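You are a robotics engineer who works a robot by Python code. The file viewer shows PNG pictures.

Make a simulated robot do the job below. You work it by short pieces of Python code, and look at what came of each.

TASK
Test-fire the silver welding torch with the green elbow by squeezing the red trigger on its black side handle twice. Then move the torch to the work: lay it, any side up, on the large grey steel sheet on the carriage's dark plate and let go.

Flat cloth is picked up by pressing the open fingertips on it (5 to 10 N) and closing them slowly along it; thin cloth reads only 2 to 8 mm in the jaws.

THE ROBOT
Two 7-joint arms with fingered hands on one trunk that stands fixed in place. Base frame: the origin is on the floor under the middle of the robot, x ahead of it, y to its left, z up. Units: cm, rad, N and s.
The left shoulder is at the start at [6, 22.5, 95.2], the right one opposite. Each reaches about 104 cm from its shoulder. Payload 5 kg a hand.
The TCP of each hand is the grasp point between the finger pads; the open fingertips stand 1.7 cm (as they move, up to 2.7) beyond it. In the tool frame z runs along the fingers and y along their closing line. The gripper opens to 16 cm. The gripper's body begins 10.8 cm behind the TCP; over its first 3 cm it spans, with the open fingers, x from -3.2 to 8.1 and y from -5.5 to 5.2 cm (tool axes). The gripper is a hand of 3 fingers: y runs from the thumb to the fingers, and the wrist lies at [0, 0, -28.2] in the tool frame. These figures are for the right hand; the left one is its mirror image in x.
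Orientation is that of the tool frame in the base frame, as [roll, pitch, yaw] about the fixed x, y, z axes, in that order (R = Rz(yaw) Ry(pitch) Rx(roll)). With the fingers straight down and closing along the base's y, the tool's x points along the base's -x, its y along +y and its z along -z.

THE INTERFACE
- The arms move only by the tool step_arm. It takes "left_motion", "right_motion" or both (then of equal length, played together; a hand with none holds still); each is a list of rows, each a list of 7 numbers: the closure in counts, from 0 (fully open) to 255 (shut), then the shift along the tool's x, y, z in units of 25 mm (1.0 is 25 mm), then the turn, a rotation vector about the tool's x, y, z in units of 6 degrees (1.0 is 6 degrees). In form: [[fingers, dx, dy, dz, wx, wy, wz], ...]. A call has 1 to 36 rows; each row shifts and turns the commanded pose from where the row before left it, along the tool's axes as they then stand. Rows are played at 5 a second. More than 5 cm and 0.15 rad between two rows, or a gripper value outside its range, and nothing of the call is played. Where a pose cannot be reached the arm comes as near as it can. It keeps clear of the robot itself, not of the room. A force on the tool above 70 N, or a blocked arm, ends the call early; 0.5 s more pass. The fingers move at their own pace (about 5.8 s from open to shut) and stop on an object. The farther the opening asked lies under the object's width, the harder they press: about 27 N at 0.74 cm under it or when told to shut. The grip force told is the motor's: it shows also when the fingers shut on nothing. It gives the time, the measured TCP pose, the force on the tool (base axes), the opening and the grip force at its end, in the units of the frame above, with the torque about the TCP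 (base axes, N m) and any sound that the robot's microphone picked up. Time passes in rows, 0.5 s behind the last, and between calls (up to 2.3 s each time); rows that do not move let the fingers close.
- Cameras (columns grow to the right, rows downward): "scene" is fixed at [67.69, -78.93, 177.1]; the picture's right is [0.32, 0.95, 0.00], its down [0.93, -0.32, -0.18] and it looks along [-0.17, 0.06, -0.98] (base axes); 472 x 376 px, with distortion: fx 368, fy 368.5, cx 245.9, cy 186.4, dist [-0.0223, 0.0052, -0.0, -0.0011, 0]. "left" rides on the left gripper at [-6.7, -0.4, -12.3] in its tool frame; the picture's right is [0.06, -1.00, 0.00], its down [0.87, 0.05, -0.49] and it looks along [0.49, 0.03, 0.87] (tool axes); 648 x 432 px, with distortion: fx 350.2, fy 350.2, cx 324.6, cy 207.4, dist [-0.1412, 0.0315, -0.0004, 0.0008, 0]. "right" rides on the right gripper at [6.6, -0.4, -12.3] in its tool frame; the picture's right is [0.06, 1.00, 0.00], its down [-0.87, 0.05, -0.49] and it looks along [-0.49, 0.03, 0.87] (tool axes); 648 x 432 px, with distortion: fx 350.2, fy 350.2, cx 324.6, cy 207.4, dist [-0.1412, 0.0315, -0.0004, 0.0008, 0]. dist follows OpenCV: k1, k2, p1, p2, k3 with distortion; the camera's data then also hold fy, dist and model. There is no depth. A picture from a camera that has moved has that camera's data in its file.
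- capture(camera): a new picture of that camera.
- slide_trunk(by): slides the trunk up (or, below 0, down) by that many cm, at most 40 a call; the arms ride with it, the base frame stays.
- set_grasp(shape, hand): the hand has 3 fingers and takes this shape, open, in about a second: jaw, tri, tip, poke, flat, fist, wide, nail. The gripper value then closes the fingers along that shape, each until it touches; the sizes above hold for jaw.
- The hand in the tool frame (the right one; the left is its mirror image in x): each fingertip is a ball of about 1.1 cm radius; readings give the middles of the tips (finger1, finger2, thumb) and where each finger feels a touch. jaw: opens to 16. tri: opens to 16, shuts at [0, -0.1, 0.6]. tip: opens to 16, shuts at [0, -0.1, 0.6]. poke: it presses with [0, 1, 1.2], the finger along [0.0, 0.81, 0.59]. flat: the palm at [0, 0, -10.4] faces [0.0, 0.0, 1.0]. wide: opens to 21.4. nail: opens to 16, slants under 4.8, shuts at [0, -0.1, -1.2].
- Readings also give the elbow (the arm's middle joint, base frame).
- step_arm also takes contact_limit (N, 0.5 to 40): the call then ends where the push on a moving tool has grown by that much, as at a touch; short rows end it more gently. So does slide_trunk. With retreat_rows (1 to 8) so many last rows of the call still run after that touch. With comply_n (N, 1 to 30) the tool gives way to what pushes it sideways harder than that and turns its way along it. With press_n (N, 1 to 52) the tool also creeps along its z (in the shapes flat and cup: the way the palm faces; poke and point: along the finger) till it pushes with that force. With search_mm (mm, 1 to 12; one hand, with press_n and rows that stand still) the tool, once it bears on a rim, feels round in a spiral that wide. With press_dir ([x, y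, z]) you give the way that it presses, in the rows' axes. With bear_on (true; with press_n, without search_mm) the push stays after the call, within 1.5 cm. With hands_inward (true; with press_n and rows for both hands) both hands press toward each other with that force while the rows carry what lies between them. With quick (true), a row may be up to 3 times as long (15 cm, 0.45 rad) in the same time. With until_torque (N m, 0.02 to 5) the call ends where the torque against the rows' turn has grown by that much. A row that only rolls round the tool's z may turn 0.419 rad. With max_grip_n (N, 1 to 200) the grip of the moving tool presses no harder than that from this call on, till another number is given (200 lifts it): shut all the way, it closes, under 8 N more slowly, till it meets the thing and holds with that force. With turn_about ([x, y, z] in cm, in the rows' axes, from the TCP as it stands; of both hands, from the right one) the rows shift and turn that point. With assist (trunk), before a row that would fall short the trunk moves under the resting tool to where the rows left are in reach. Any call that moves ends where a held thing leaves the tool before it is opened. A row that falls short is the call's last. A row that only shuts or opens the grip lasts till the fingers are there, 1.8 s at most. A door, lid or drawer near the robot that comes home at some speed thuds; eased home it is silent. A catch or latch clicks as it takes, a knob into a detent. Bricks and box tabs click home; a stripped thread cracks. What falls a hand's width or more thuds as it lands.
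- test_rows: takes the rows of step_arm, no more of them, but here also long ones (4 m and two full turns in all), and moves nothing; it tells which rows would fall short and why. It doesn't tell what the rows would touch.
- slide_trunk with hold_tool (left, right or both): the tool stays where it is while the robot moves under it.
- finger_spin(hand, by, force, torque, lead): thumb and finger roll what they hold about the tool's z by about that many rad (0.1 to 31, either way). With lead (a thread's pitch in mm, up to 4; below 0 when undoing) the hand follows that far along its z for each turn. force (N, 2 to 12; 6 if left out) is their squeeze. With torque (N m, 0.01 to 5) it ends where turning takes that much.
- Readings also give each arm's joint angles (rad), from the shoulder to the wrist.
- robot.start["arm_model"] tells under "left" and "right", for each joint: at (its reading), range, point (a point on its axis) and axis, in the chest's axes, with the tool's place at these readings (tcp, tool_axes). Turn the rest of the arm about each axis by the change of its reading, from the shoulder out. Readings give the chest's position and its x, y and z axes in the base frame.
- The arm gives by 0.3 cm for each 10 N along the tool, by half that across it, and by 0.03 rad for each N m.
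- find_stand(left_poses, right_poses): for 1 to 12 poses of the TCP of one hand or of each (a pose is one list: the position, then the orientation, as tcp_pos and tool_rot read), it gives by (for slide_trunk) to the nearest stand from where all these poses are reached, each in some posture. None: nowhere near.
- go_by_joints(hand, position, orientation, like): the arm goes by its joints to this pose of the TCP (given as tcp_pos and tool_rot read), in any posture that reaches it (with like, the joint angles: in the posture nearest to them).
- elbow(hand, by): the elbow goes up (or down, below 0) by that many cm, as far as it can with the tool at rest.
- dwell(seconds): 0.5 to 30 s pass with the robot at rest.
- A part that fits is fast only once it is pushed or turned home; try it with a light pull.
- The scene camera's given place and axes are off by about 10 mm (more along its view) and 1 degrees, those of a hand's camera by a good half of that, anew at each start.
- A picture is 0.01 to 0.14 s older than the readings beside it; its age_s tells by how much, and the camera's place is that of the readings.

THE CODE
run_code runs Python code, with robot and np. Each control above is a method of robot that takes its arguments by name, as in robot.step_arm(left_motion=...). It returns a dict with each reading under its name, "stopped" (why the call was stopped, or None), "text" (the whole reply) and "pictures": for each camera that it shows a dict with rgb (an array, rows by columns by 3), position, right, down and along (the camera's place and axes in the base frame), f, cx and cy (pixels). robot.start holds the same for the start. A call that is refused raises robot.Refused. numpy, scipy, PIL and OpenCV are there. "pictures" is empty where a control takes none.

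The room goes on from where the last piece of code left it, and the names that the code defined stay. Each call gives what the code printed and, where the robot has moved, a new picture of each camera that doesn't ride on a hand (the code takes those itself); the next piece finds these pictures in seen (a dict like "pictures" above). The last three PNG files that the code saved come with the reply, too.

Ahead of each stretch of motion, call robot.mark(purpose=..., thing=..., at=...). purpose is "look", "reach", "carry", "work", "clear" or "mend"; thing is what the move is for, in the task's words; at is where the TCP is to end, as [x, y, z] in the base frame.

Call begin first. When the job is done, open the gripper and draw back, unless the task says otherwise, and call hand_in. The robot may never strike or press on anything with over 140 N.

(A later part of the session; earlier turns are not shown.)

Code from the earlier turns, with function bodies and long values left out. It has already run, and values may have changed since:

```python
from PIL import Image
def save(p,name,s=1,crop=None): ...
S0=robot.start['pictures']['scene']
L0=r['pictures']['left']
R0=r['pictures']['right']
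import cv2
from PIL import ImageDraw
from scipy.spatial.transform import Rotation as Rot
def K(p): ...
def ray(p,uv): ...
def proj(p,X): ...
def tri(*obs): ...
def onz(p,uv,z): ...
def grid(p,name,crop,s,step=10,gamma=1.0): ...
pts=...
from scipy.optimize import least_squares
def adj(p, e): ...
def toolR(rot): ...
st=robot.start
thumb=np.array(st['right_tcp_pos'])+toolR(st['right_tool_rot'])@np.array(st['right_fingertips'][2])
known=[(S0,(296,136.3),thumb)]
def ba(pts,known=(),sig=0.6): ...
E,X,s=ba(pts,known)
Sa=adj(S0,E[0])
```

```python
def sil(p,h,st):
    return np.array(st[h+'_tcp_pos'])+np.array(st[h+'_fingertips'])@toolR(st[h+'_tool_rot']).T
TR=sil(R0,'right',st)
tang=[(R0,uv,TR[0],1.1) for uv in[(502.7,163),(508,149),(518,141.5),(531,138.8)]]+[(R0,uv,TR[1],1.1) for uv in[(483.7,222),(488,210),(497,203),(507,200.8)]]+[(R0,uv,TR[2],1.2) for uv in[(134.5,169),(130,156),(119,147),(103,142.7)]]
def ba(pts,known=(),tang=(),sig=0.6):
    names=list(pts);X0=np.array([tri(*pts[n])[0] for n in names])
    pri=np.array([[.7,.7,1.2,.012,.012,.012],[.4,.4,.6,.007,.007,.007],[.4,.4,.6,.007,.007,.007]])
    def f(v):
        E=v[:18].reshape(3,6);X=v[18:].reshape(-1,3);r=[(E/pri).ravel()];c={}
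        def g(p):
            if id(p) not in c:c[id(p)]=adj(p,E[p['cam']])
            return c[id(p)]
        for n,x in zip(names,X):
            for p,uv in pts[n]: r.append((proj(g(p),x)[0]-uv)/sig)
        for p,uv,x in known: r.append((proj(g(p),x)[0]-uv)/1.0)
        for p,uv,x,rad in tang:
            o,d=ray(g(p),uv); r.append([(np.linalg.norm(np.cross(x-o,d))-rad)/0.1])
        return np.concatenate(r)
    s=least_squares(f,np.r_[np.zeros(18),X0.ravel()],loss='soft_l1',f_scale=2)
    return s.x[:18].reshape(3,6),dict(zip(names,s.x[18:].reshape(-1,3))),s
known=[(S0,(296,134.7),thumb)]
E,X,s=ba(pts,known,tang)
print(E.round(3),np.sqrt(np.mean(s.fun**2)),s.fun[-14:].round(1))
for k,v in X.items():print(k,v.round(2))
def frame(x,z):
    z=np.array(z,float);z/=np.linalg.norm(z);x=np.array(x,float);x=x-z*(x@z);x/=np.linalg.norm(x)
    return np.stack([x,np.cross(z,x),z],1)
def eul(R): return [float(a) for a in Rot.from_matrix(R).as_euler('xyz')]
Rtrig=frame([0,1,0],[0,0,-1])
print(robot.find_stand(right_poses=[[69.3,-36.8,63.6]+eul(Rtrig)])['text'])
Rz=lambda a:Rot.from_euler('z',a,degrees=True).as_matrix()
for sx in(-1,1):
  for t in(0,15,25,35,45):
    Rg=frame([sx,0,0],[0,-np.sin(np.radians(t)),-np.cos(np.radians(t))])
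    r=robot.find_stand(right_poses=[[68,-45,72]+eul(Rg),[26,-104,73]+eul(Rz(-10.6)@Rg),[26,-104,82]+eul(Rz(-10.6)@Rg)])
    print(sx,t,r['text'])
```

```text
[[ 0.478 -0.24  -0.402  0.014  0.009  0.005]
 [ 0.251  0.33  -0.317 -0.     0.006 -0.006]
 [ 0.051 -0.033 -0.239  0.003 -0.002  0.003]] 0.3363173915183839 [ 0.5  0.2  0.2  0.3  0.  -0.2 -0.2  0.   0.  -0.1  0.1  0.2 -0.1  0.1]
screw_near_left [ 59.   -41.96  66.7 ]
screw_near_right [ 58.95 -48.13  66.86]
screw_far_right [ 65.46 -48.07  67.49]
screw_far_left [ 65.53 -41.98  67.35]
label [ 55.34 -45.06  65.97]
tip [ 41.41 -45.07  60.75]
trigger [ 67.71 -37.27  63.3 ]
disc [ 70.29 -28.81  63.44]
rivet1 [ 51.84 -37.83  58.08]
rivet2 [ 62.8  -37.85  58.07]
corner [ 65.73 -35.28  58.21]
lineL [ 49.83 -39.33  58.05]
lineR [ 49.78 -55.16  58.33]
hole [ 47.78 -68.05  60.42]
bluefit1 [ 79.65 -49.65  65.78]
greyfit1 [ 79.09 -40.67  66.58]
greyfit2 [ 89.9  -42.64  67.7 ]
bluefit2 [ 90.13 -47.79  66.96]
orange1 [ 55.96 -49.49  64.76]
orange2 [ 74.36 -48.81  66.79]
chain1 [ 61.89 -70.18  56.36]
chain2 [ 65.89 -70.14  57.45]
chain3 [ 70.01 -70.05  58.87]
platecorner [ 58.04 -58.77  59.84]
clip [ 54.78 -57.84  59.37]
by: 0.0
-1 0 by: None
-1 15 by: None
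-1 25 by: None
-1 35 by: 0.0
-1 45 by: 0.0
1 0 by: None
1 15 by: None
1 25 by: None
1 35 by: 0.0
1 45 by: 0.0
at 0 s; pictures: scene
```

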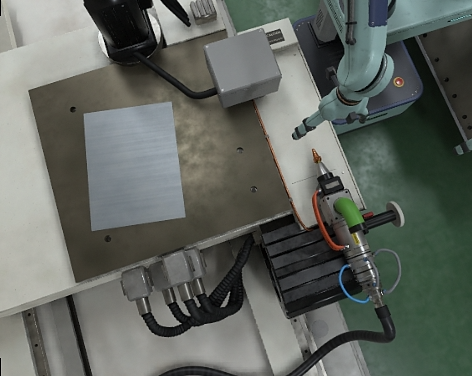

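```python
from scipy.spatial.transform import Slerp
from scipy.interpolate import CubicSpline, PchipInterpolator
AM=robot.start['arm_model']['right']
def fk(q,chest=np.array([0,0,95.3])):
    R=np.eye(3);t=np.zeros(3);P=[]
    for i in range(7):
        a=np.array(AM['axis'][i]);a/=np.linalg.norm(a);p=np.array(AM['point'][i])
        P.append(R@p+t+chest)
        Ri=Rot.from_rotvec(a*(q[i]-AM['at'][i])).as_matrix()
        t=t+R@(p-Ri@p);R=R@Ri
    return R@np.array(AM['tcp'])+t+chest,R@np.array(AM['tool_axes']).T,np.array(P)
for q4 in(0.04,.2,.4,.6,.8):
    q=list(AM['at']);q[3]=q4;_,_,P=fk(q);print(q4,np.linalg.norm(P[5]-P[1]))
cur=dict(robot.start)
def pose(r=None):
    r=r or cur
    return np.array(r['right_tcp_pos']),toolR(r['right_tool_rot'])
def rows_from(p,R,path):
    rows=[]
    for g,p2,R2 in path:
        d=R.T@(np.array(p2)-p)/2.5;w=Rot.from_matrix(R.T@R2).as_rotvec()/np.radians(6)
        rows.append([float(g)]+[float(x) for x in d]+[float(x) for x in w]);p,R=np.array(p2),R2
    return rows
def slerp(Ra,Rb,s): return Ra@Rot.from_rotvec(s*Rot.from_matrix(Ra.T@Rb).as_rotvec()).as_matrix()
def ease(n,a=0.25):
    u=(np.arange(n)+.5)/n;v=np.minimum(1,np.minimum(u,1-u)/a);v=np.sin(v*np.pi/2);return np.cumsum(v)/v.sum()
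def bez(P,s):
    P=[np.array(p,float) for p in P]
    while len(P)>1:P=[a*(1-s)+b*s for a,b in zip(P,P[1:])]
    return P[0]
def chk(rows):
    a=np.array(rows);print('rows',len(a),'max cm',(np.linalg.norm(a[:,1:4],axis=1)*2.5).max().round(2),'max rad',(np.linalg.norm(a[:,4:],axis=1)*np.radians(6)).max().round(3))
def show(r):
    print('\n'.join(l for l in r['text'].split('\n') if not l.startswith(('left_','chest axes'))))
p0,Rr0=pose()
pre=np.array([69.4,-36.8,76.0])
ss=ease(17)
path=[(min(105,round(105*(i+1)/14)),bez([p0,[56,-39,87],[69.4,-36.8,87],pre],s),slerp(Rr0,Rtrig,min(1,s*1.1))) for i,s in enumerate(ss)]
rows=rows_from(p0,Rr0,path);chk(rows)
print(robot.test_rows(right_motion=rows)['text'])
```

```text
0.04 75.64490691336736
0.2 75.90596607740522
0.4 75.55234328947941
0.6 74.4469189277671
0.8 72.6008788148518
rows 17 max cm 2.99 max rad 0.124
every row is in reach
right fingertips at the last pose, as now bent (base frame): [[78.5, -35.3, 75.3], [78.5, -38.3, 75.3], [60.3, -36.8, 75.5]]
at 0 s; pictures: scene
```

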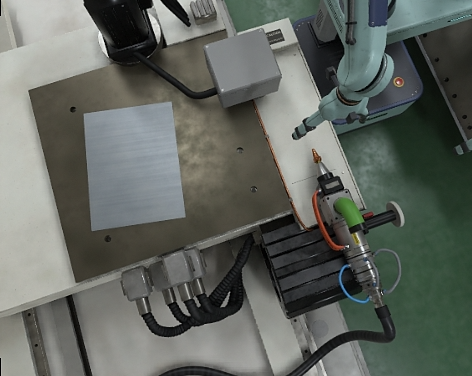

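```python
robot.mark(purpose='reach',thing='red trigger on the black side handle',at=[69.4,-36.8,63.9])
cur=robot.step_arm(right_motion=rows);show(cur);print(cur['pictures'].keys())
r=robot.capture(camera='right');R1=r['pictures']['right'];R1['cam']=1;st1=cur
save(R1,'r1.png',2)
```

```text
t: 3.9
right_tcp_pos: [69.45, -36.87, 76.11]
right_tool_rot: [-3.135, -0.003, 1.57]
right_force: [0.0, -0.5, 0.5]
right_moment: [-0.02, 0.0, 0.0]
right_finger_gap: 9.36
right_grasp_force: 0.0
right_shape: jaw
right_fingertips: [[1.58, 5.7, 0.62], [-1.5, 5.64, 0.6], [0.03, -5.88, 0.5]]
right_joint angles: [0.016, 0.798, -0.264, 1.25, -0.52, 1.239, -0.454]
right_elbow: [37.14, -32.39, 118.31]
right joints allow a turn about the tool's z of: [4.538, -2.793]
trunk travel left (down, up): [-34.0, 25.0]
chest position: [-0.02, -0.06, 95.37]
dict_keys([])
at 4 s; pictures: scene, r1.png
```

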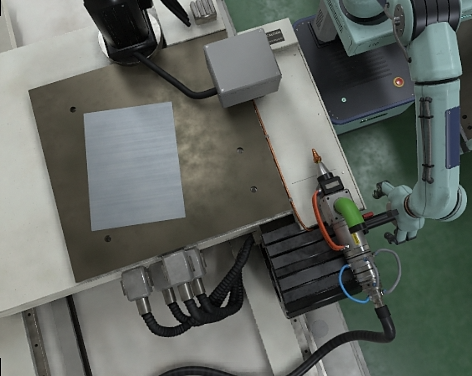

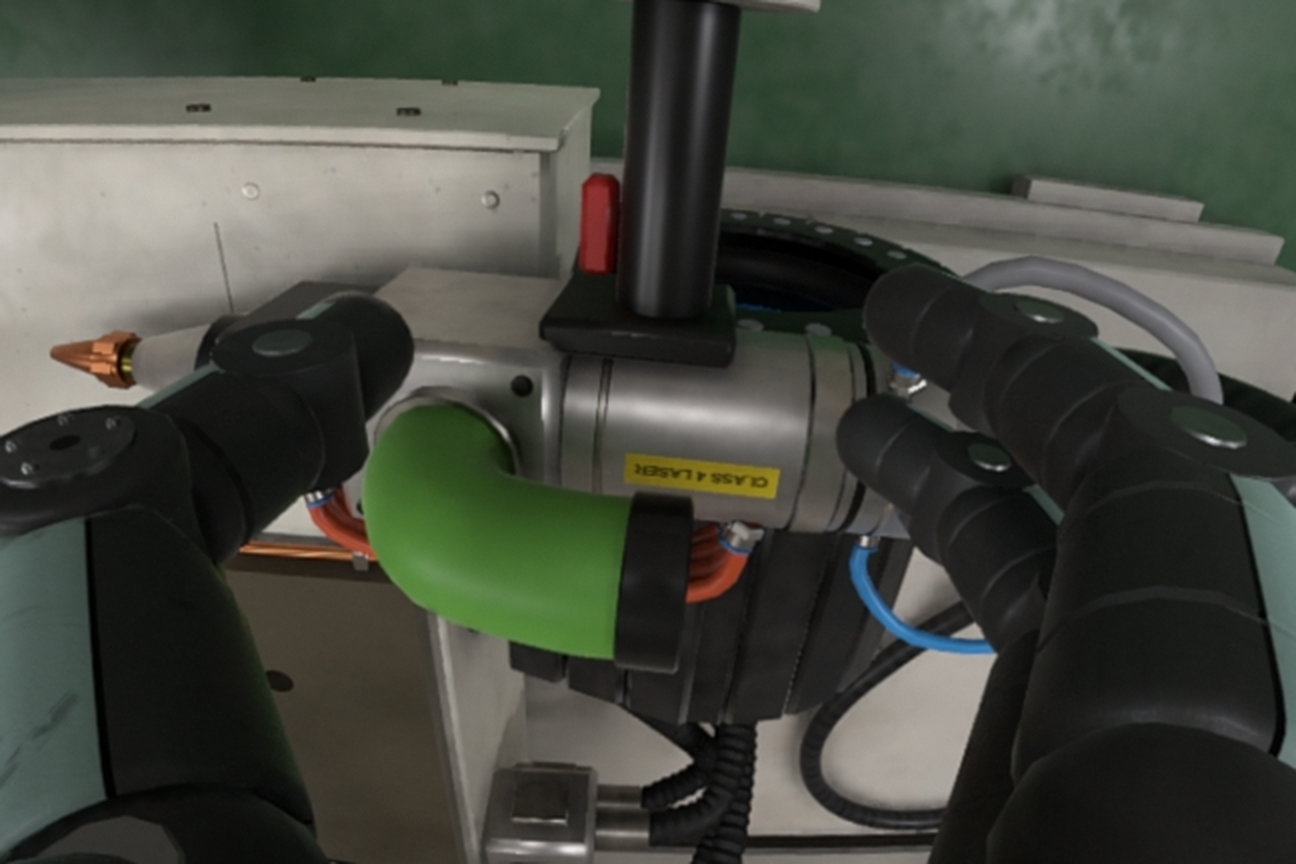

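```python
grid(R1,'a.png',(230,0,420,210),6,10,gamma=.55)
grid(R1,'b.png',(160,170,480,432),4,10,gamma=.6)
grid(R1,'c.png',(0,20,240,360),4,10,gamma=.7)
```

```text
at 4 s; pictures: a.png, b.png, c.png
```

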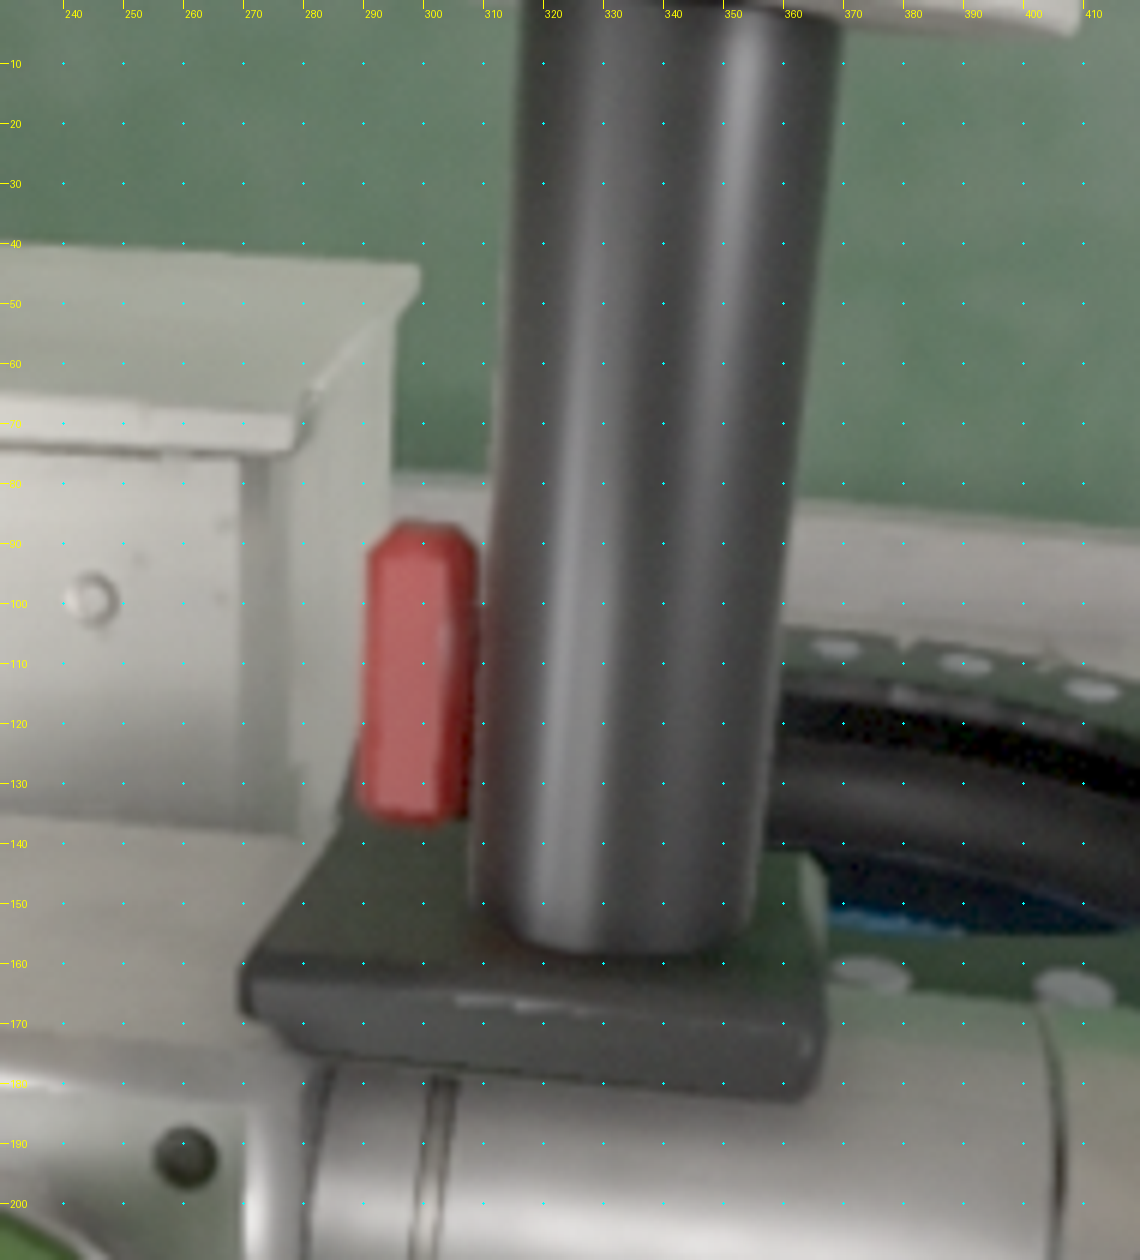

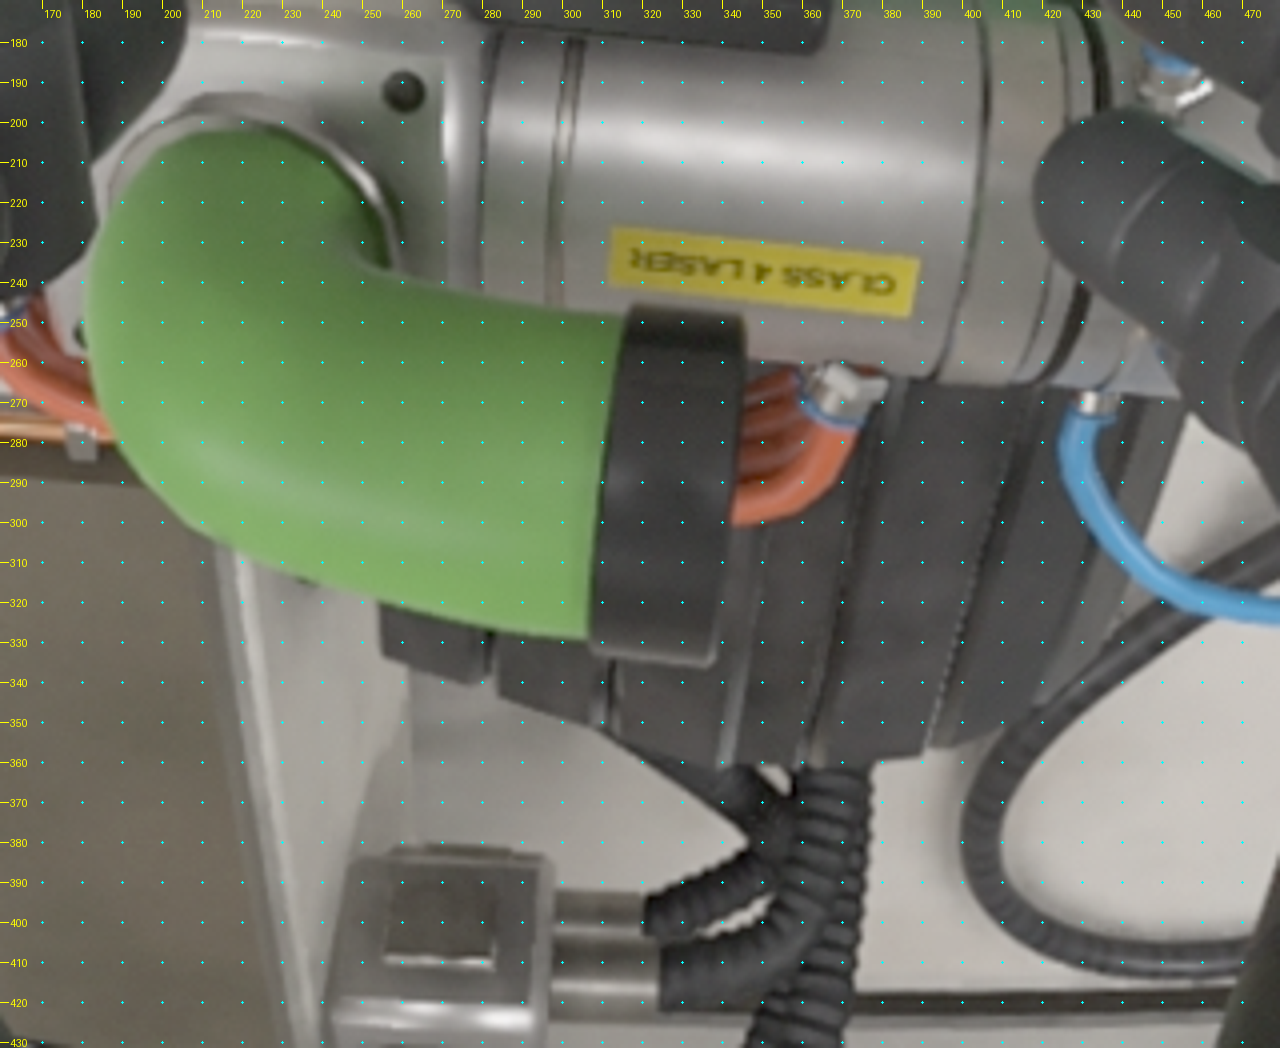

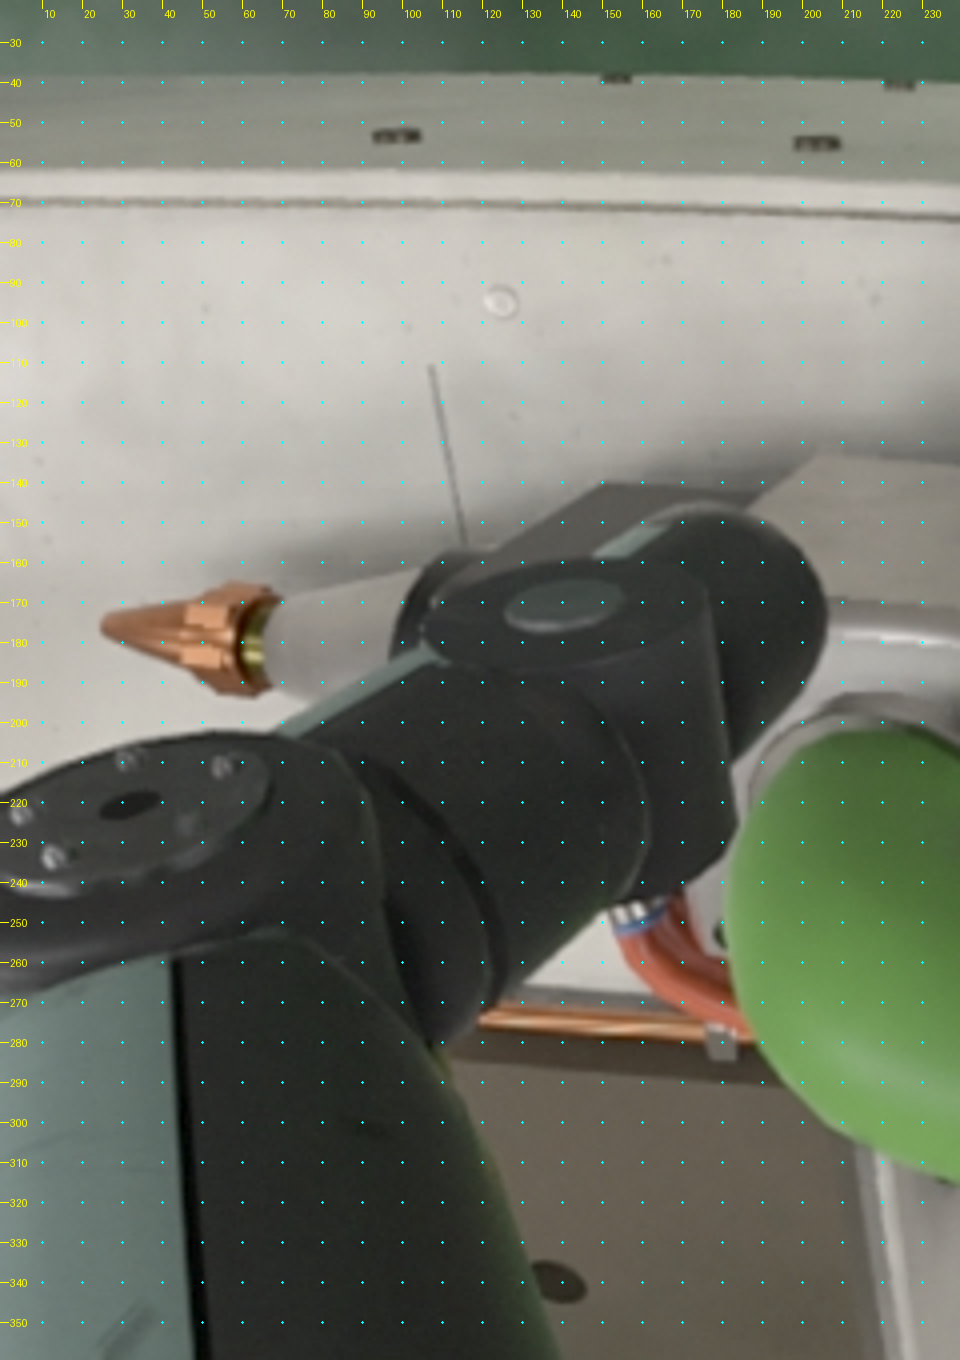

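```python
for k,uv in {'screw_far_left':(260.3,192.3),'tip':(25.3,176),'trigger':(299,111.5),'rivet1':(124.6,95),'rivet2':(244.7,99.5),'lineL':(107.2,110.8),'hole':(138.5,340),'clip':(179.7,279),'bluefit1':(432,274),'orange1':(159,251),'orange2':(367.5,273.5),'platecorner':None}.items():
    if uv: pts[k].append((R1,uv))
pts['plate_top_far']=[(R0,(346,326.5)),(R1,(366,170))]
pts['plate_top_near']=[(R0,(351,289)),(R1,(270.5,162)),(L0,(604,27.5))]
T1=sil(R1,'right',st1)
tang+=[(R1,uv,T1[2],1.2) for uv in[(206.5,172),(201,158),(190,149),(175,145)]]
E,X,s=ba(pts,known,tang)
print(E.round(3),np.sqrt(np.mean(s.fun**2)),s.fun[-18:].round(1))
for k,v in X.items():print(k,v.round(2),[np.linalg.norm(proj(adj(p,E[p['cam']]),v)[0]-uv).round(1) for p,uv in pts[k]])
Sa,R0a,R1a,La=adj(S0,E[0]),adj(R0,E[1]),adj(R1,E[1]),adj(L0,E[2])
def cylfit(obs,c0,ax,r0):
    ax=np.array(ax,float);ax/=np.linalg.norm(ax);u=np.cross(ax,[0,0,1]);u/=np.linalg.norm(u);v=np.cross(ax,u)
    def f(x):
        c=c0+x[0]*u+x[1]*v;r=[]
        for p,uv in obs:
            o,d=ray(p,uv);n=np.cross(d,ax);n/=np.linalg.norm(n);r.append(abs((c-o)@n)-x[2])
        return r
    s=least_squares(f,[0,0,r0]);return (c0+s.x[0]*u+s.x[1]*v).round(2),s.x[2].round(2),np.round(s.fun,2)
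print('handle',cylfit([(R1a,(315.5,20)),(R1a,(368,20)),(R1a,(311,80)),(R1a,(362,80)),(R1a,(307.8,140)),(R1a,(356.3,140)),(R0a,(400,287.8)),(R0a,(400,312.3)),(R0a,(360,311.3))],np.array([70,-37,63.4]),[0,1,0],1.8))
print('elbow',cylfit([(R1a,(300,247)),(R1a,(295,328)),(R0a,(289.7,340)),(R0a,(333,340))],np.array([68.,-45,73]),[1,0,.1],2.2))
for uv in[(290,110),(308.5,110),(299,86.5),(298,137)]:print('trig',onz(R1a,uv,63.4))
for uv in[(308,290),(343,292)]:print('cap',onz(R1a,uv,74.7))
```

```text
[[ 0.255 -0.326 -0.449  0.01   0.013 -0.003]
 [-0.016  0.365 -0.241 -0.005  0.019 -0.009]
 [-0.278 -0.156 -0.411 -0.    -0.001 -0.002]] 0.5539181476393323 [ 0.  -0.3  0.8  0.5 -0.1 -0.7  0.2 -0.  -0.4 -0.7  0.2 -0.5 -1.4 -1.6
  0.6  1.3  1.6  2. ]
screw_near_left [ 59.23 -41.68  66.68] [np.float64(0.4), np.float64(0.1), np.float64(0.1)]
screw_near_right [ 59.16 -47.87  66.89] [np.float64(0.3), np.float64(0.1)]
screw_far_right [ 65.68 -47.75  67.54] [np.float64(0.3), np.float64(0.1)]
screw_far_left [ 65.78 -41.62  67.35] [np.float64(0.2), np.float64(0.1), np.float64(0.2)]
label [ 55.58 -44.81  65.94] [np.float64(0.3), np.float64(0.1), np.float64(0.1)]
tip [ 41.6  -44.89  60.86] [np.float64(0.4), np.float64(0.4), np.float64(0.3)]
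trigger [ 67.97 -36.87  63.32] [np.float64(0.2), np.float64(0.1), np.float64(0.6), np.float64(0.3)]
disc [ 70.4  -28.38  63.63] [np.float64(0.0), np.float64(0.0)]
rivet1 [ 52.01 -37.52  58.13] [np.float64(0.4), np.float64(0.2), np.float64(0.3), np.float64(0.2)]
rivet2 [ 62.98 -37.45  58.16] [np.float64(0.4), np.float64(0.3), np.float64(0.1)]
corner [ 65.92 -34.85  58.29] [np.float64(0.5), np.float64(0.1), np.float64(0.2)]
lineL [ 50.01 -39.04  58.1 ] [np.float64(0.8), np.float64(0.0), np.float64(0.0), np.float64(0.2)]
lineR [ 50.07 -54.88  58.33] [np.float64(0.3), np.float64(0.2), np.float64(0.1)]
hole [ 48.23 -67.83  60.27] [np.float64(0.1), np.float64(0.4), np.float64(0.4)]
bluefit1 [ 80.08 -49.21  65.82] [np.float64(0.6), np.float64(0.5), np.float64(0.4)]
greyfit1 [ 79.29 -40.21  66.71] [np.float64(0.1), np.float64(0.0)]
greyfit2 [ 90.13 -42.09  67.86] [np.float64(0.4), np.float64(0.2)]
bluefit2 [ 90.41 -47.24  67.07] [np.float64(0.3), np.float64(0.2)]
orange1 [ 56.25 -49.33  64.8 ] [np.float64(0.6), np.float64(1.1), np.float64(0.7)]
orange2 [ 74.22 -48.39  67.16] [np.float64(1.3), np.float64(0.2), np.float64(0.3)]
chain1 [ 62.37 -69.8   56.17] [np.float64(0.1), np.float64(0.1)]
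chain2 [ 66.36 -69.73  57.28] [np.float64(0.2), np.float64(0.1)]
chain3 [ 70.48 -69.61  58.71] [np.float64(0.2), np.float64(0.1)]
platecorner [ 58.39 -58.45  59.77] [np.float64(0.4), np.float64(0.2)]
clip [ 55.09 -57.53  59.34] [np.float64(0.2), np.float64(0.1), np.float64(0.1)]
plate_top_far [ 72.94 -39.77  66.51] [np.float64(0.0), np.float64(0.0)]
plate_top_near [ 66.32 -39.84  66.18] [np.float64(0.4), np.float64(0.4), np.float64(0.3)]
handle (array([ 70.52, -37.  ,  63.48]), np.float64(1.75), array([-0.  , -0.07,  0.04, -0.  ,  0.  ,  0.12, -0.04, -0.05,  0.01]))
elbow (array([ 67.99, -44.68,  73.1 ]), np.float64(2.38), array([-0.02, -0.02,  0.02,  0.03]))
trig [ 67.34 -36.79  63.4 ]
trig [ 68.68 -36.7   63.4 ]
trig [ 67.91 -35.06  63.4 ]
trig [ 68.01 -38.8   63.4 ]
cap [ 69.42 -43.46  74.7 ]
cap [ 71.31 -43.46  74.7 ]
at 4 s; pictures: none, as the robot has not moved
```

```python
cmd=(pre.copy(),Rtrig.copy())
ptr=np.array([69.95,-36.45,63.8])
ss=ease(9,.4)
path=[(round(105+(150-105)*s),bez([pre,[69.95,-36.45,72],ptr],s),Rtrig) for s in ss]
rows=rows_from(*cmd,path);chk(rows)
cur=robot.step_arm(right_motion=rows);show(cur);cmd=(ptr,Rtrig)
R2=robot.capture(camera='right')['pictures']['right'];R2['cam']=1;st2=cur
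save(R2,'r2.png',2)
L2=robot.capture(camera='left')['pictures']['left'];grid(L2,'c.png',(450,0,648,190),5,gamma=.7)
```

```text
rows 9 max cm 2.1 max rad 0.0
t: 6.1
right_tcp_pos: [69.97, -36.58, 63.62]
right_tool_rot: [-3.135, -0.003, 1.57]
right_force: [0.3, -0.2, -0.5]
right_moment: [0.0, -0.02, -0.01]
right_finger_gap: 6.47
right_grasp_force: 0.1
right_shape: jaw
right_fingertips: [[1.54, 4.26, 0.61], [-1.56, 4.28, 0.58], [0.03, -4.38, 0.52]]
right_joint angles: [0.087, 0.976, -0.243, 1.255, -0.456, 1.009, -0.37]
right_elbow: [41.17, -32.93, 112.22]
right joints allow a turn about the tool's z of: [4.189, -2.967]
trunk travel left (down, up): [-34.0, 25.0]
chest position: [-0.02, -0.06, 95.37]
at 6 s; pictures: scene, r2.png, c.png
```

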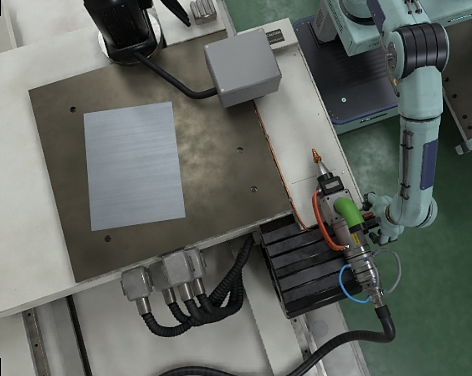

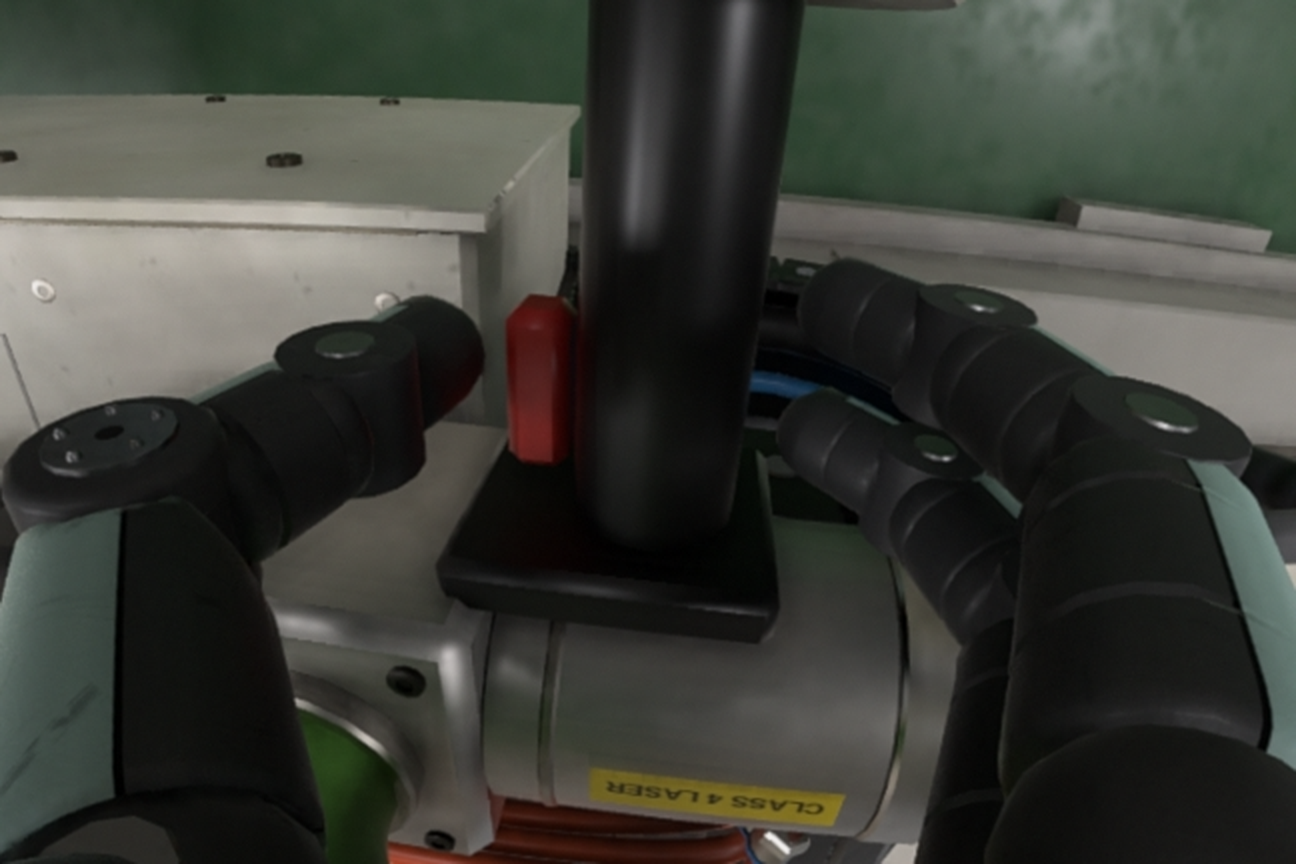

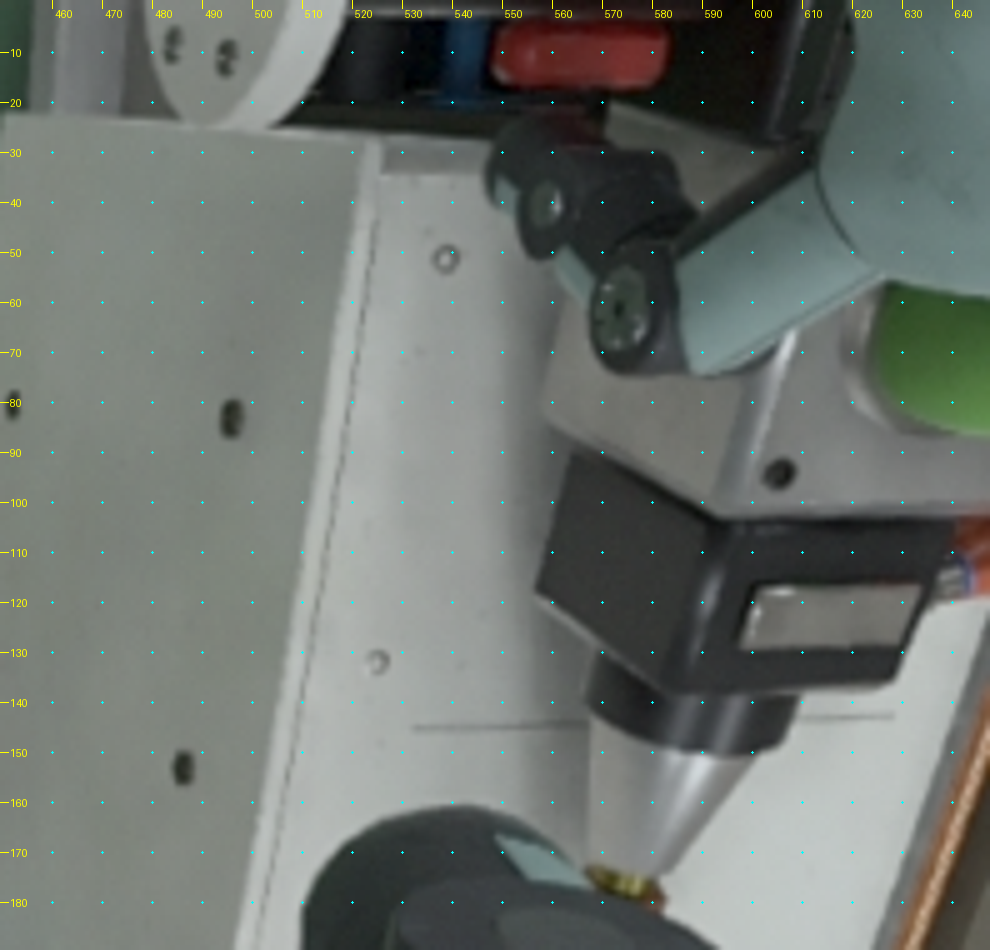

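```python
robot.mark(purpose='work',thing='red trigger on the black side handle',at=[float(x) for x in ptr])
Z=[0]*6
cur=robot.step_arm(right_motion=[[210]+Z]*3);show(cur)
R3=robot.capture(camera='right')['pictures']['right'];save(R3,'r3.png',2)
S3=robot.capture(camera='scene')['pictures']['scene'];save(S3,'s3.png',5,(250,90,450,290))
```

```text
t: 7.8
right_tcp_pos: [70.15, -36.46, 63.64]
right_tool_rot: [3.142, -0.001, 1.571]
right_force: [2.5, -0.4, -0.5]
right_mean force: [1.21, -0.25, 0.15]
right_moment: [0.01, -0.07, -0.01]
right_finger_gap: 4.02
right_grasp_force: 27.1
right_shape: jaw
right_fingertips: [[1.53, 2.98, 0.58], [-1.53, 2.94, 0.56], [-0.04, -3.03, 0.42]]
right_touch: [[1.51, 2.17, 0.65], [-1.53, 2.36, 0.44], [-0.07, -2.1, 0.26]]
right_joint angles: [0.087, 0.972, -0.241, 1.258, -0.454, 0.998, -0.367]
right_elbow: [41.17, -32.93, 112.22]
right joints allow a turn about the tool's z of: [4.189, -2.967]
trunk travel left (down, up): [-34.0, 25.0]
chest position: [-0.0, -0.07, 95.37]
heard: click
at 8 s; pictures: scene, r3.png, s3.png
```

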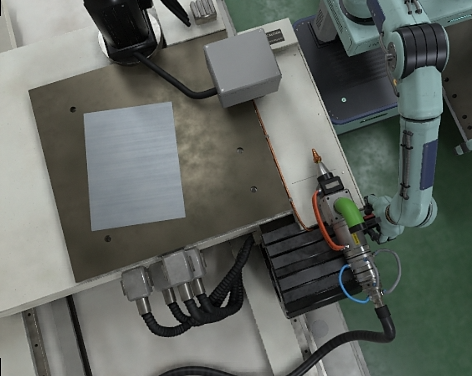

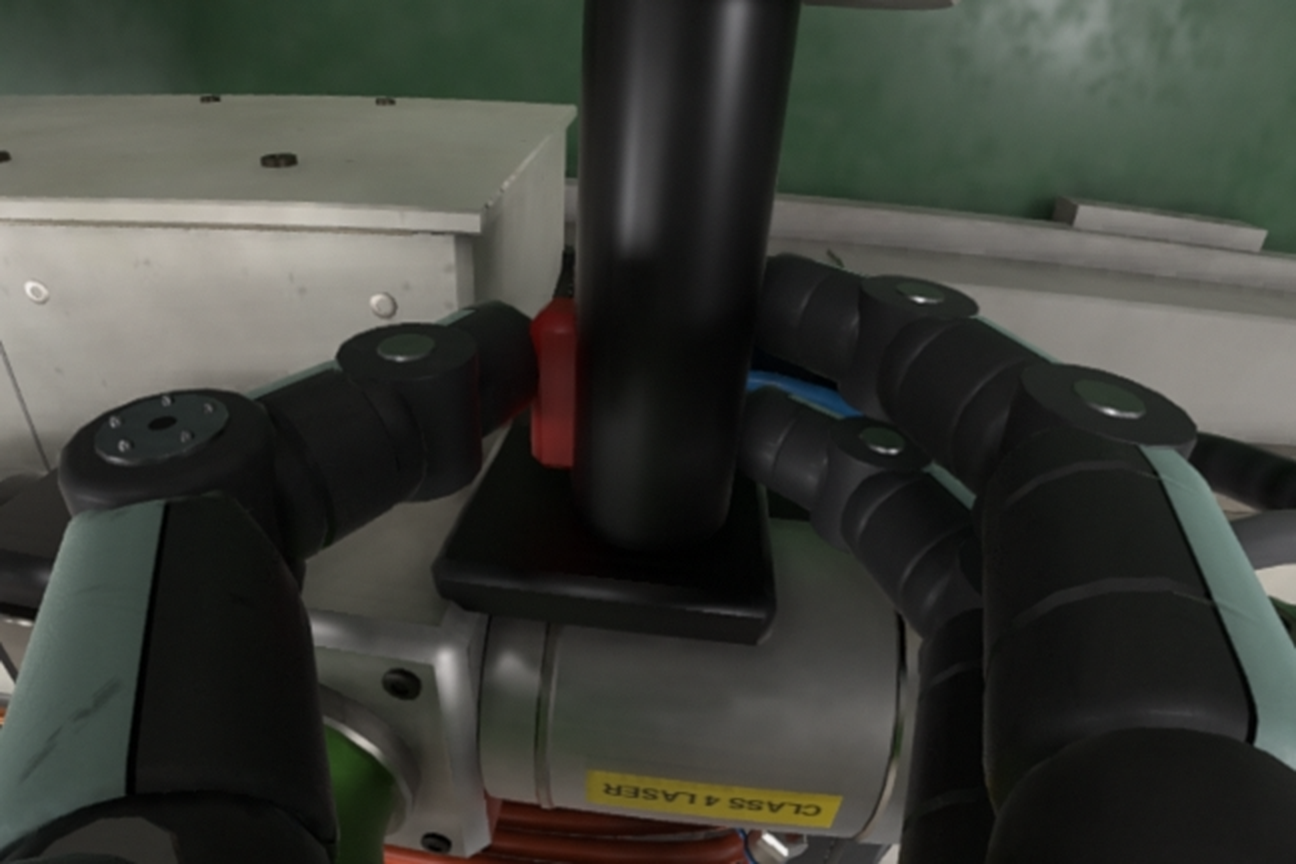

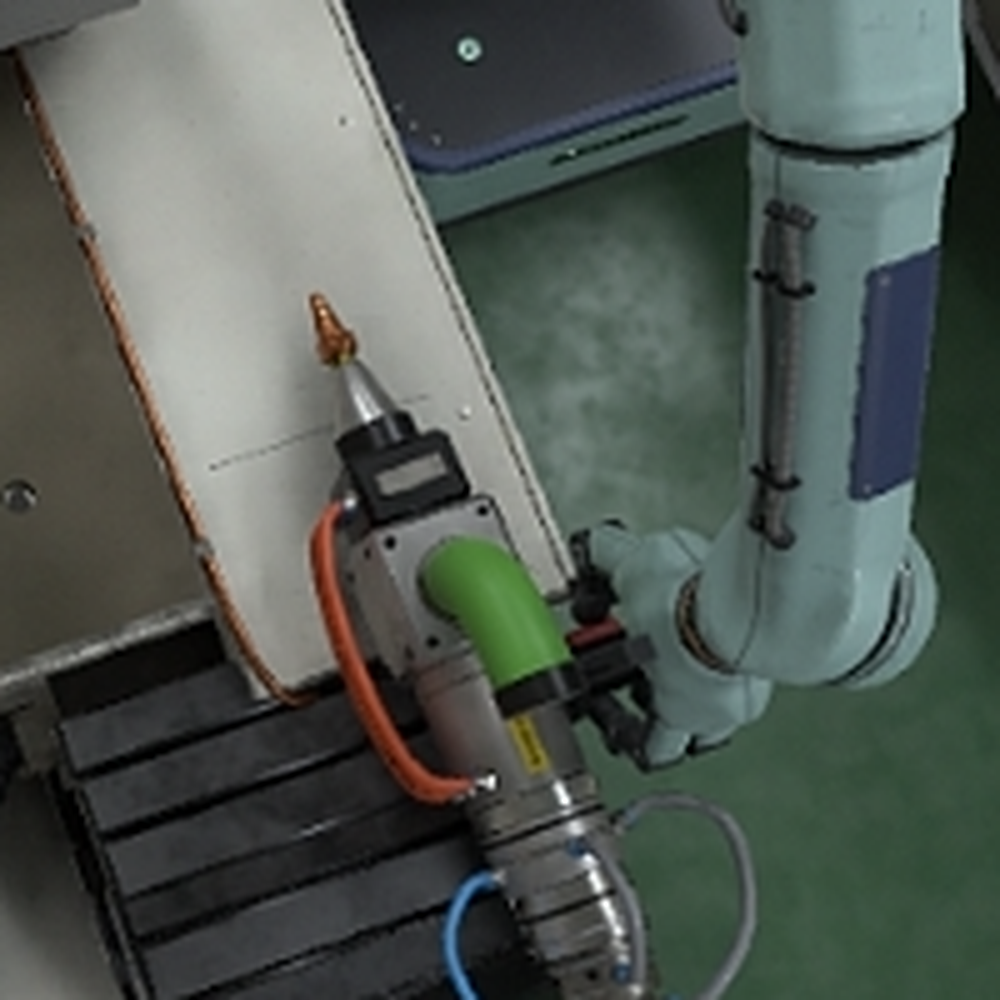

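```python
cur=robot.step_arm(right_motion=[[155]+Z]);show(cur)
R4=robot.capture(camera='right')['pictures']['right']
cur=robot.step_arm(right_motion=[[210]+Z]*3);show(cur)
R5=robot.capture(camera='right')['pictures']['right']
Image.fromarray(np.hstack([p['rgb'][110:300,190:440] for p in(R2,R4,R5)])).resize((1500,380),Image.LANCZOS).save('a.png')
```

```text
t: 9.4
right_tcp_pos: [69.99, -36.42, 63.77]
right_tool_rot: [-3.14, -0.001, 1.571]
right_force: [-0.5, -0.3, 0.3]
right_mean force: [0.79, 0.08, -0.81]
right_moment: [0.02, 0.01, 0.01]
right_finger_gap: 6.35
right_grasp_force: 0.0
right_shape: jaw
right_fingertips: [[1.57, 4.19, 0.65], [-1.44, 4.24, 0.57], [-0.07, -4.37, 0.54]]
right_joint angles: [0.087, 0.972, -0.243, 1.26, -0.454, 1.002, -0.367]
right_elbow: [41.19, -32.84, 112.31]
right joints allow a turn about the tool's z of: [4.189, -2.967]
trunk travel left (down, up): [-34.0, 25.0]
chest position: [-0.03, -0.06, 95.37]
t: 10.9
right_tcp_pos: [70.01, -36.49, 63.65]
right_tool_rot: [3.142, -0.001, 1.571]
right_force: [3.1, -0.4, -0.1]
right_mean force: [0.91, -0.17, -0.08]
right_moment: [-0.01, -0.07, 0.01]
right_finger_gap: 4.13
right_grasp_force: 27.3
right_shape: jaw
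right_fingertips: [[1.45, 3.0, 0.56], [-1.39, 3.17, 0.6], [0.03, -2.91, 0.42]]
right_touch: [[1.47, 2.26, 0.53], [-1.56, 2.27, 0.49], [-0.06, -2.09, 0.3]]
right_joint angles: [0.087, 0.972, -0.241, 1.262, -0.454, 0.997, -0.365]
right_elbow: [41.19, -32.84, 112.31]
right joints allow a turn about the tool's z of: [4.189, -2.967]
trunk travel left (down, up): [-34.0, 25.0]
chest position: [-0.01, -0.07, 95.37]
heard: click
at 11 s; pictures: scene, a.png
```

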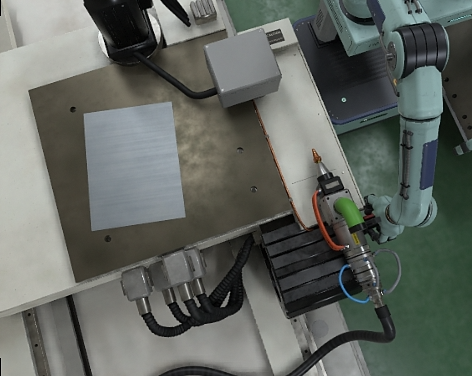

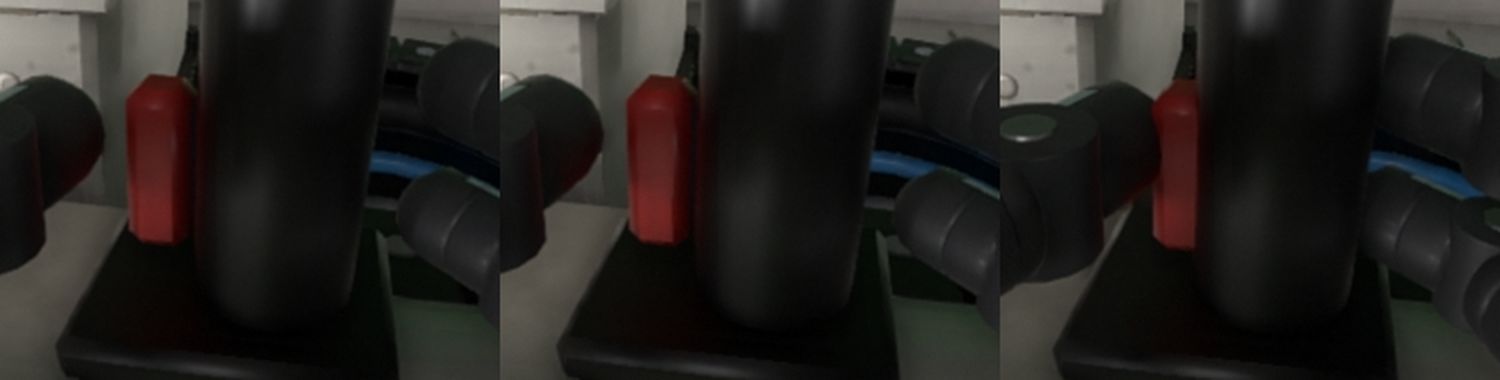

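```python
C=np.array([onz(Sa,uv,60.3) for uv in[(83,113.3),(171,101.3),(185,216.4),(91,230.4)]]);print(C,C.mean(0),np.linalg.norm(C-np.roll(C,1,0),axis=1))
for n,uv in{'ring':(128,64),'ring2':(108,58),'mcab':(165,77),'mcab2':(195,96),'box':(224,107),'box2':(278,90),'conn1':(178,268),'conn2':(136,283)}.items():print(n,[list(onz(Sa,uv,z)) for z in(60,72)])
def Rgrip(t,yaw=0,pitch=0):
    return Rz(yaw)@Rot.from_euler('y',-pitch,degrees=True).as_matrix()@frame([-1,0,0],[0,-np.sin(np.radians(t)),-np.cos(np.radians(t))])
for t in(28,30,32,35):
    Rg=Rgrip(t,0,5.7);pg=np.array([68.5,-44.7,73.15])+.5*Rg[:,2]
    Rp=Rgrip(t,-10.5,0)
    path=[(135,[70,-36.5,77],Rtrig),(135,pg-6*Rg[:,2],Rg),(135,pg,Rg),(255,pg+[0,0,9],Rg),(255,[62,-70,83],slerp(Rg,Rp,.4)),(255,[48,-92,82],slerp(Rg,Rp,.75)),(255,[28,-104.7,79],Rp),(255,[28,-104.7,73],Rp)]
    print(t,robot.test_rows(right_motion=rows_from(*cmd,path))['text'])
    print('  wrist dist',[round(float(np.linalg.norm(np.array(p)-28.2*R[:,2]-[6,-22.5,95.3])),1) for g,p,R in path])
```

```text
[[   5.41 -113.73   60.3 ]
 [  10.71  -84.44   60.3 ]
 [  49.64  -91.35   60.3 ]
 [  44.4  -120.81   60.3 ]] [  27.54   -102.5825   60.3   ] [39.62759771 29.76565302 39.53850022 29.92238627]
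ring [[np.float64(-7.46), np.float64(-94.68), np.float64(60.0)], [np.float64(0.19), np.float64(-93.04), np.float64(72.0)]]
ring2 [[np.float64(-11.89), np.float64(-100.69), np.float64(60.0)], [np.float64(-3.78), np.float64(-98.43), np.float64(72.0)]]
mcab [[np.float64(1.32), np.float64(-83.88), np.float64(60.0)], [np.float64(8.07), np.float64(-83.34), np.float64(72.0)]]
mcab2 [[np.float64(11.3), np.float64(-76.15), np.float64(60.0)], [np.float64(17.04), np.float64(-76.4), np.float64(72.0)]]
box [[np.float64(18.23), np.float64(-68.01), np.float64(60.0)], [np.float64(23.26), np.float64(-69.09), np.float64(72.0)]]
box2 [[np.float64(18.17), np.float64(-48.47), np.float64(60.0)], [np.float64(23.21), np.float64(-51.54), np.float64(72.0)]]
conn1 [[np.float64(64.32), np.float64(-98.16), np.float64(60.0)], [np.float64(64.65), np.float64(-96.17), np.float64(72.0)]]
conn2 [[np.float64(64.51), np.float64(-111.77), np.float64(60.0)], [np.float64(64.82), np.float64(-108.39), np.float64(72.0)]]
28 every row is in reach
right fingertips at the last pose, as now bent (base frame): [[27.1, -102.0, 70.9], [30.1, -102.5, 70.9], [27.7, -107.4, 73.9]]
  wrist dist [66.3, 60.3, 60.8, 61.8, 66.4, 71.9, 73.9, 73.4]
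30 every row is in reach
right fingertips at the last pose, as now bent (base frame): [[27.1, -102.1, 70.8], [30.1, -102.6, 70.8], [27.7, -107.4, 74.0]]
  wrist dist [66.3, 60.2, 60.7, 61.6, 66.0, 71.3, 73.1, 72.6]
32 every row is in reach
right fingertips at the last pose, as now bent (base frame): [[27.1, -102.2, 70.7], [30.1, -102.7, 70.7], [27.7, -107.3, 74.1]]
  wrist dist [66.3, 60.1, 60.6, 61.5, 65.5, 70.6, 72.3, 71.9]
35 every row is in reach
right fingertips at the last pose, as now bent (base frame): [[27.1, -102.3, 70.6], [30.0, -102.8, 70.6], [27.7, -107.3, 74.2]]
  wrist dist [66.3, 60.1, 60.6, 61.3, 64.9, 69.7, 71.2, 70.8]
at 11 s; pictures: scene
```

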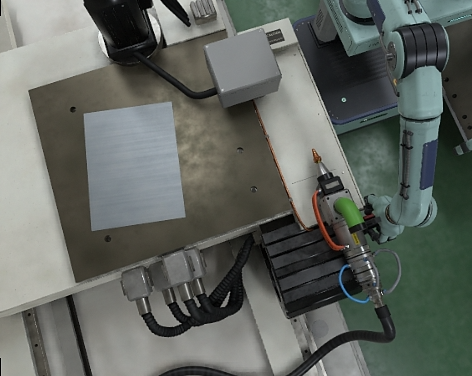

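```python
def dseg(P,a,b):
    a=np.array(a,float);b=np.array(b,float);t=np.clip((P-a)@(b-a)/((b-a)@(b-a)),0,1);return np.linalg.norm(P-a-t[:,None]*(b-a),axis=1)
def dbox(P,lo,hi): return np.linalg.norm(np.maximum(0,np.maximum(np.array(lo)-P,P-np.array(hi))),axis=1)
def torchd(P):
    return {'elbow':np.minimum(dseg(P,[63.5,-44.7,72.6],[70.5,-44.7,73.35])-2.5,dseg(P,[63.5,-44.7,72.6],[62.4,-44.7,68])-2.4),
    'body':dseg(P,[66,-44.7,63.1],[82,-44.7,64.7])-3.7,'block':dbox(P,[58.2,-48.7,58],[66.9,-40.8,67.5]),'plate':dbox(P,[66.3,-41.2,60],[73,-39.8,66.6]),
    'handle':dseg(P,[70.5,-40,63.5],[70.5,-29,63.5])-1.75,'trig':dbox(P,[67.3,-38.8,62.4],[68.8,-35,64.2]),'disc':dbox(P,[66.2,-29,59.4],[74.7,-27.8,67.8])}
def handpts(p,R,gap):
    P=[];rad=[]
    for x,sg in((1.5,1),(-1.5,1),(0,-1)):
        J=np.array([[x,sg*(gap/2+1.15),.6],[x,sg*(gap/2+2.2),-2],[x,sg*(gap/2+3),-5],[x,sg*4,-10.4]])
        for k in range(3):
            for t in np.linspace(0,1,4):P.append(J[k]*(1-t)+J[k+1]*t);rad.append(1.15+.2*(k+t))
    for x in(-2,0,2,6.6):
        for y in((-4,0,4) if x<5 else (0,)):P.append([x,y,-12.3]);rad.append(1.8)
    return np.array(P)@R.T+p,np.array(rad)
T=32
Rg=Rgrip(T,0,5.7);pg=np.array([68.55,-44.7,73.15])+.45*Rg[:,2]
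n=26;ss=ease(n,.2)
ctrl=[ptr,ptr+[0,0,11],[69,-35,82],pg-9*Rg[:,2],pg]
sm=lambda u:(lambda v:v*v*(3-2*v))(np.clip(u,0,1))
er=np.r_[0,0,ease(18,.25),np.ones(n-20)]
path=[(135,bez(ctrl,s),slerp(Rtrig,Rg,e)) for s,e in zip(ss,er)]
for i,(g,p,R) in enumerate(path):
    P,rad=handpts(p,R,min(7.5,6+.5*i));d={k:(v-rad).min() for k,v in torchd(P).items()};k=min(d,key=d.get);print(i,p.round(1),k,d[k].round(1))
rows=[[158]+Z]+rows_from(*cmd,path);chk(rows)
print(robot.test_rows(right_motion=rows)['text'])
```

```text
0 [ 69.9 -36.4  64.1] trig 0.4
1 [ 69.9 -36.4  64.9] trig 0.6
2 [ 69.9 -36.4  66.2] trig 1.3
3 [ 69.9 -36.4  67.8] plate 1.8
4 [ 69.8 -36.4  69.5] plate 2.7
5 [ 69.8 -36.3  71.1] elbow 3.3
6 [ 69.7 -36.3  72.5] elbow 3.0
7 [ 69.6 -36.4  73.8] elbow 2.6
8 [ 69.5 -36.5  75. ] elbow 2.5
9 [ 69.4 -36.6  76. ] elbow 2.6
10 [ 69.2 -36.8  76.8] elbow 2.9
11 [ 69.1 -37.   77.5] elbow 3.2
12 [ 69.  -37.4  78.1] elbow 3.4
13 [ 68.9 -37.8  78.4] elbow 3.7
14 [ 68.7 -38.2  78.6] elbow 3.8
15 [ 68.6 -38.8  78.7] elbow 3.8
16 [ 68.5 -39.3  78.5] elbow 3.7
17 [ 68.5 -40.   78.2] elbow 3.4
18 [ 68.4 -40.7  77.8] elbow 3.0
19 [ 68.4 -41.5  77.1] elbow 2.5
20 [ 68.4 -42.3  76.3] elbow 2.0
21 [ 68.4 -43.1  75.4] elbow 1.5
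22 [ 68.5 -43.8  74.4] elbow 1.3
23 [ 68.5 -44.4  73.5] elbow 1.2
24 [ 68.6 -44.8  73. ] block 1.1
25 [ 68.6 -44.9  72.8] block 0.9
rows 27 max cm 1.66 max rad 0.11
every row is in reach
right fingertips at the last pose, as now bent (base frame): [[67.5, -42.6, 70.5], [70.4, -42.6, 70.8], [68.6, -47.6, 73.9]]
at 11 s; pictures: scene
```

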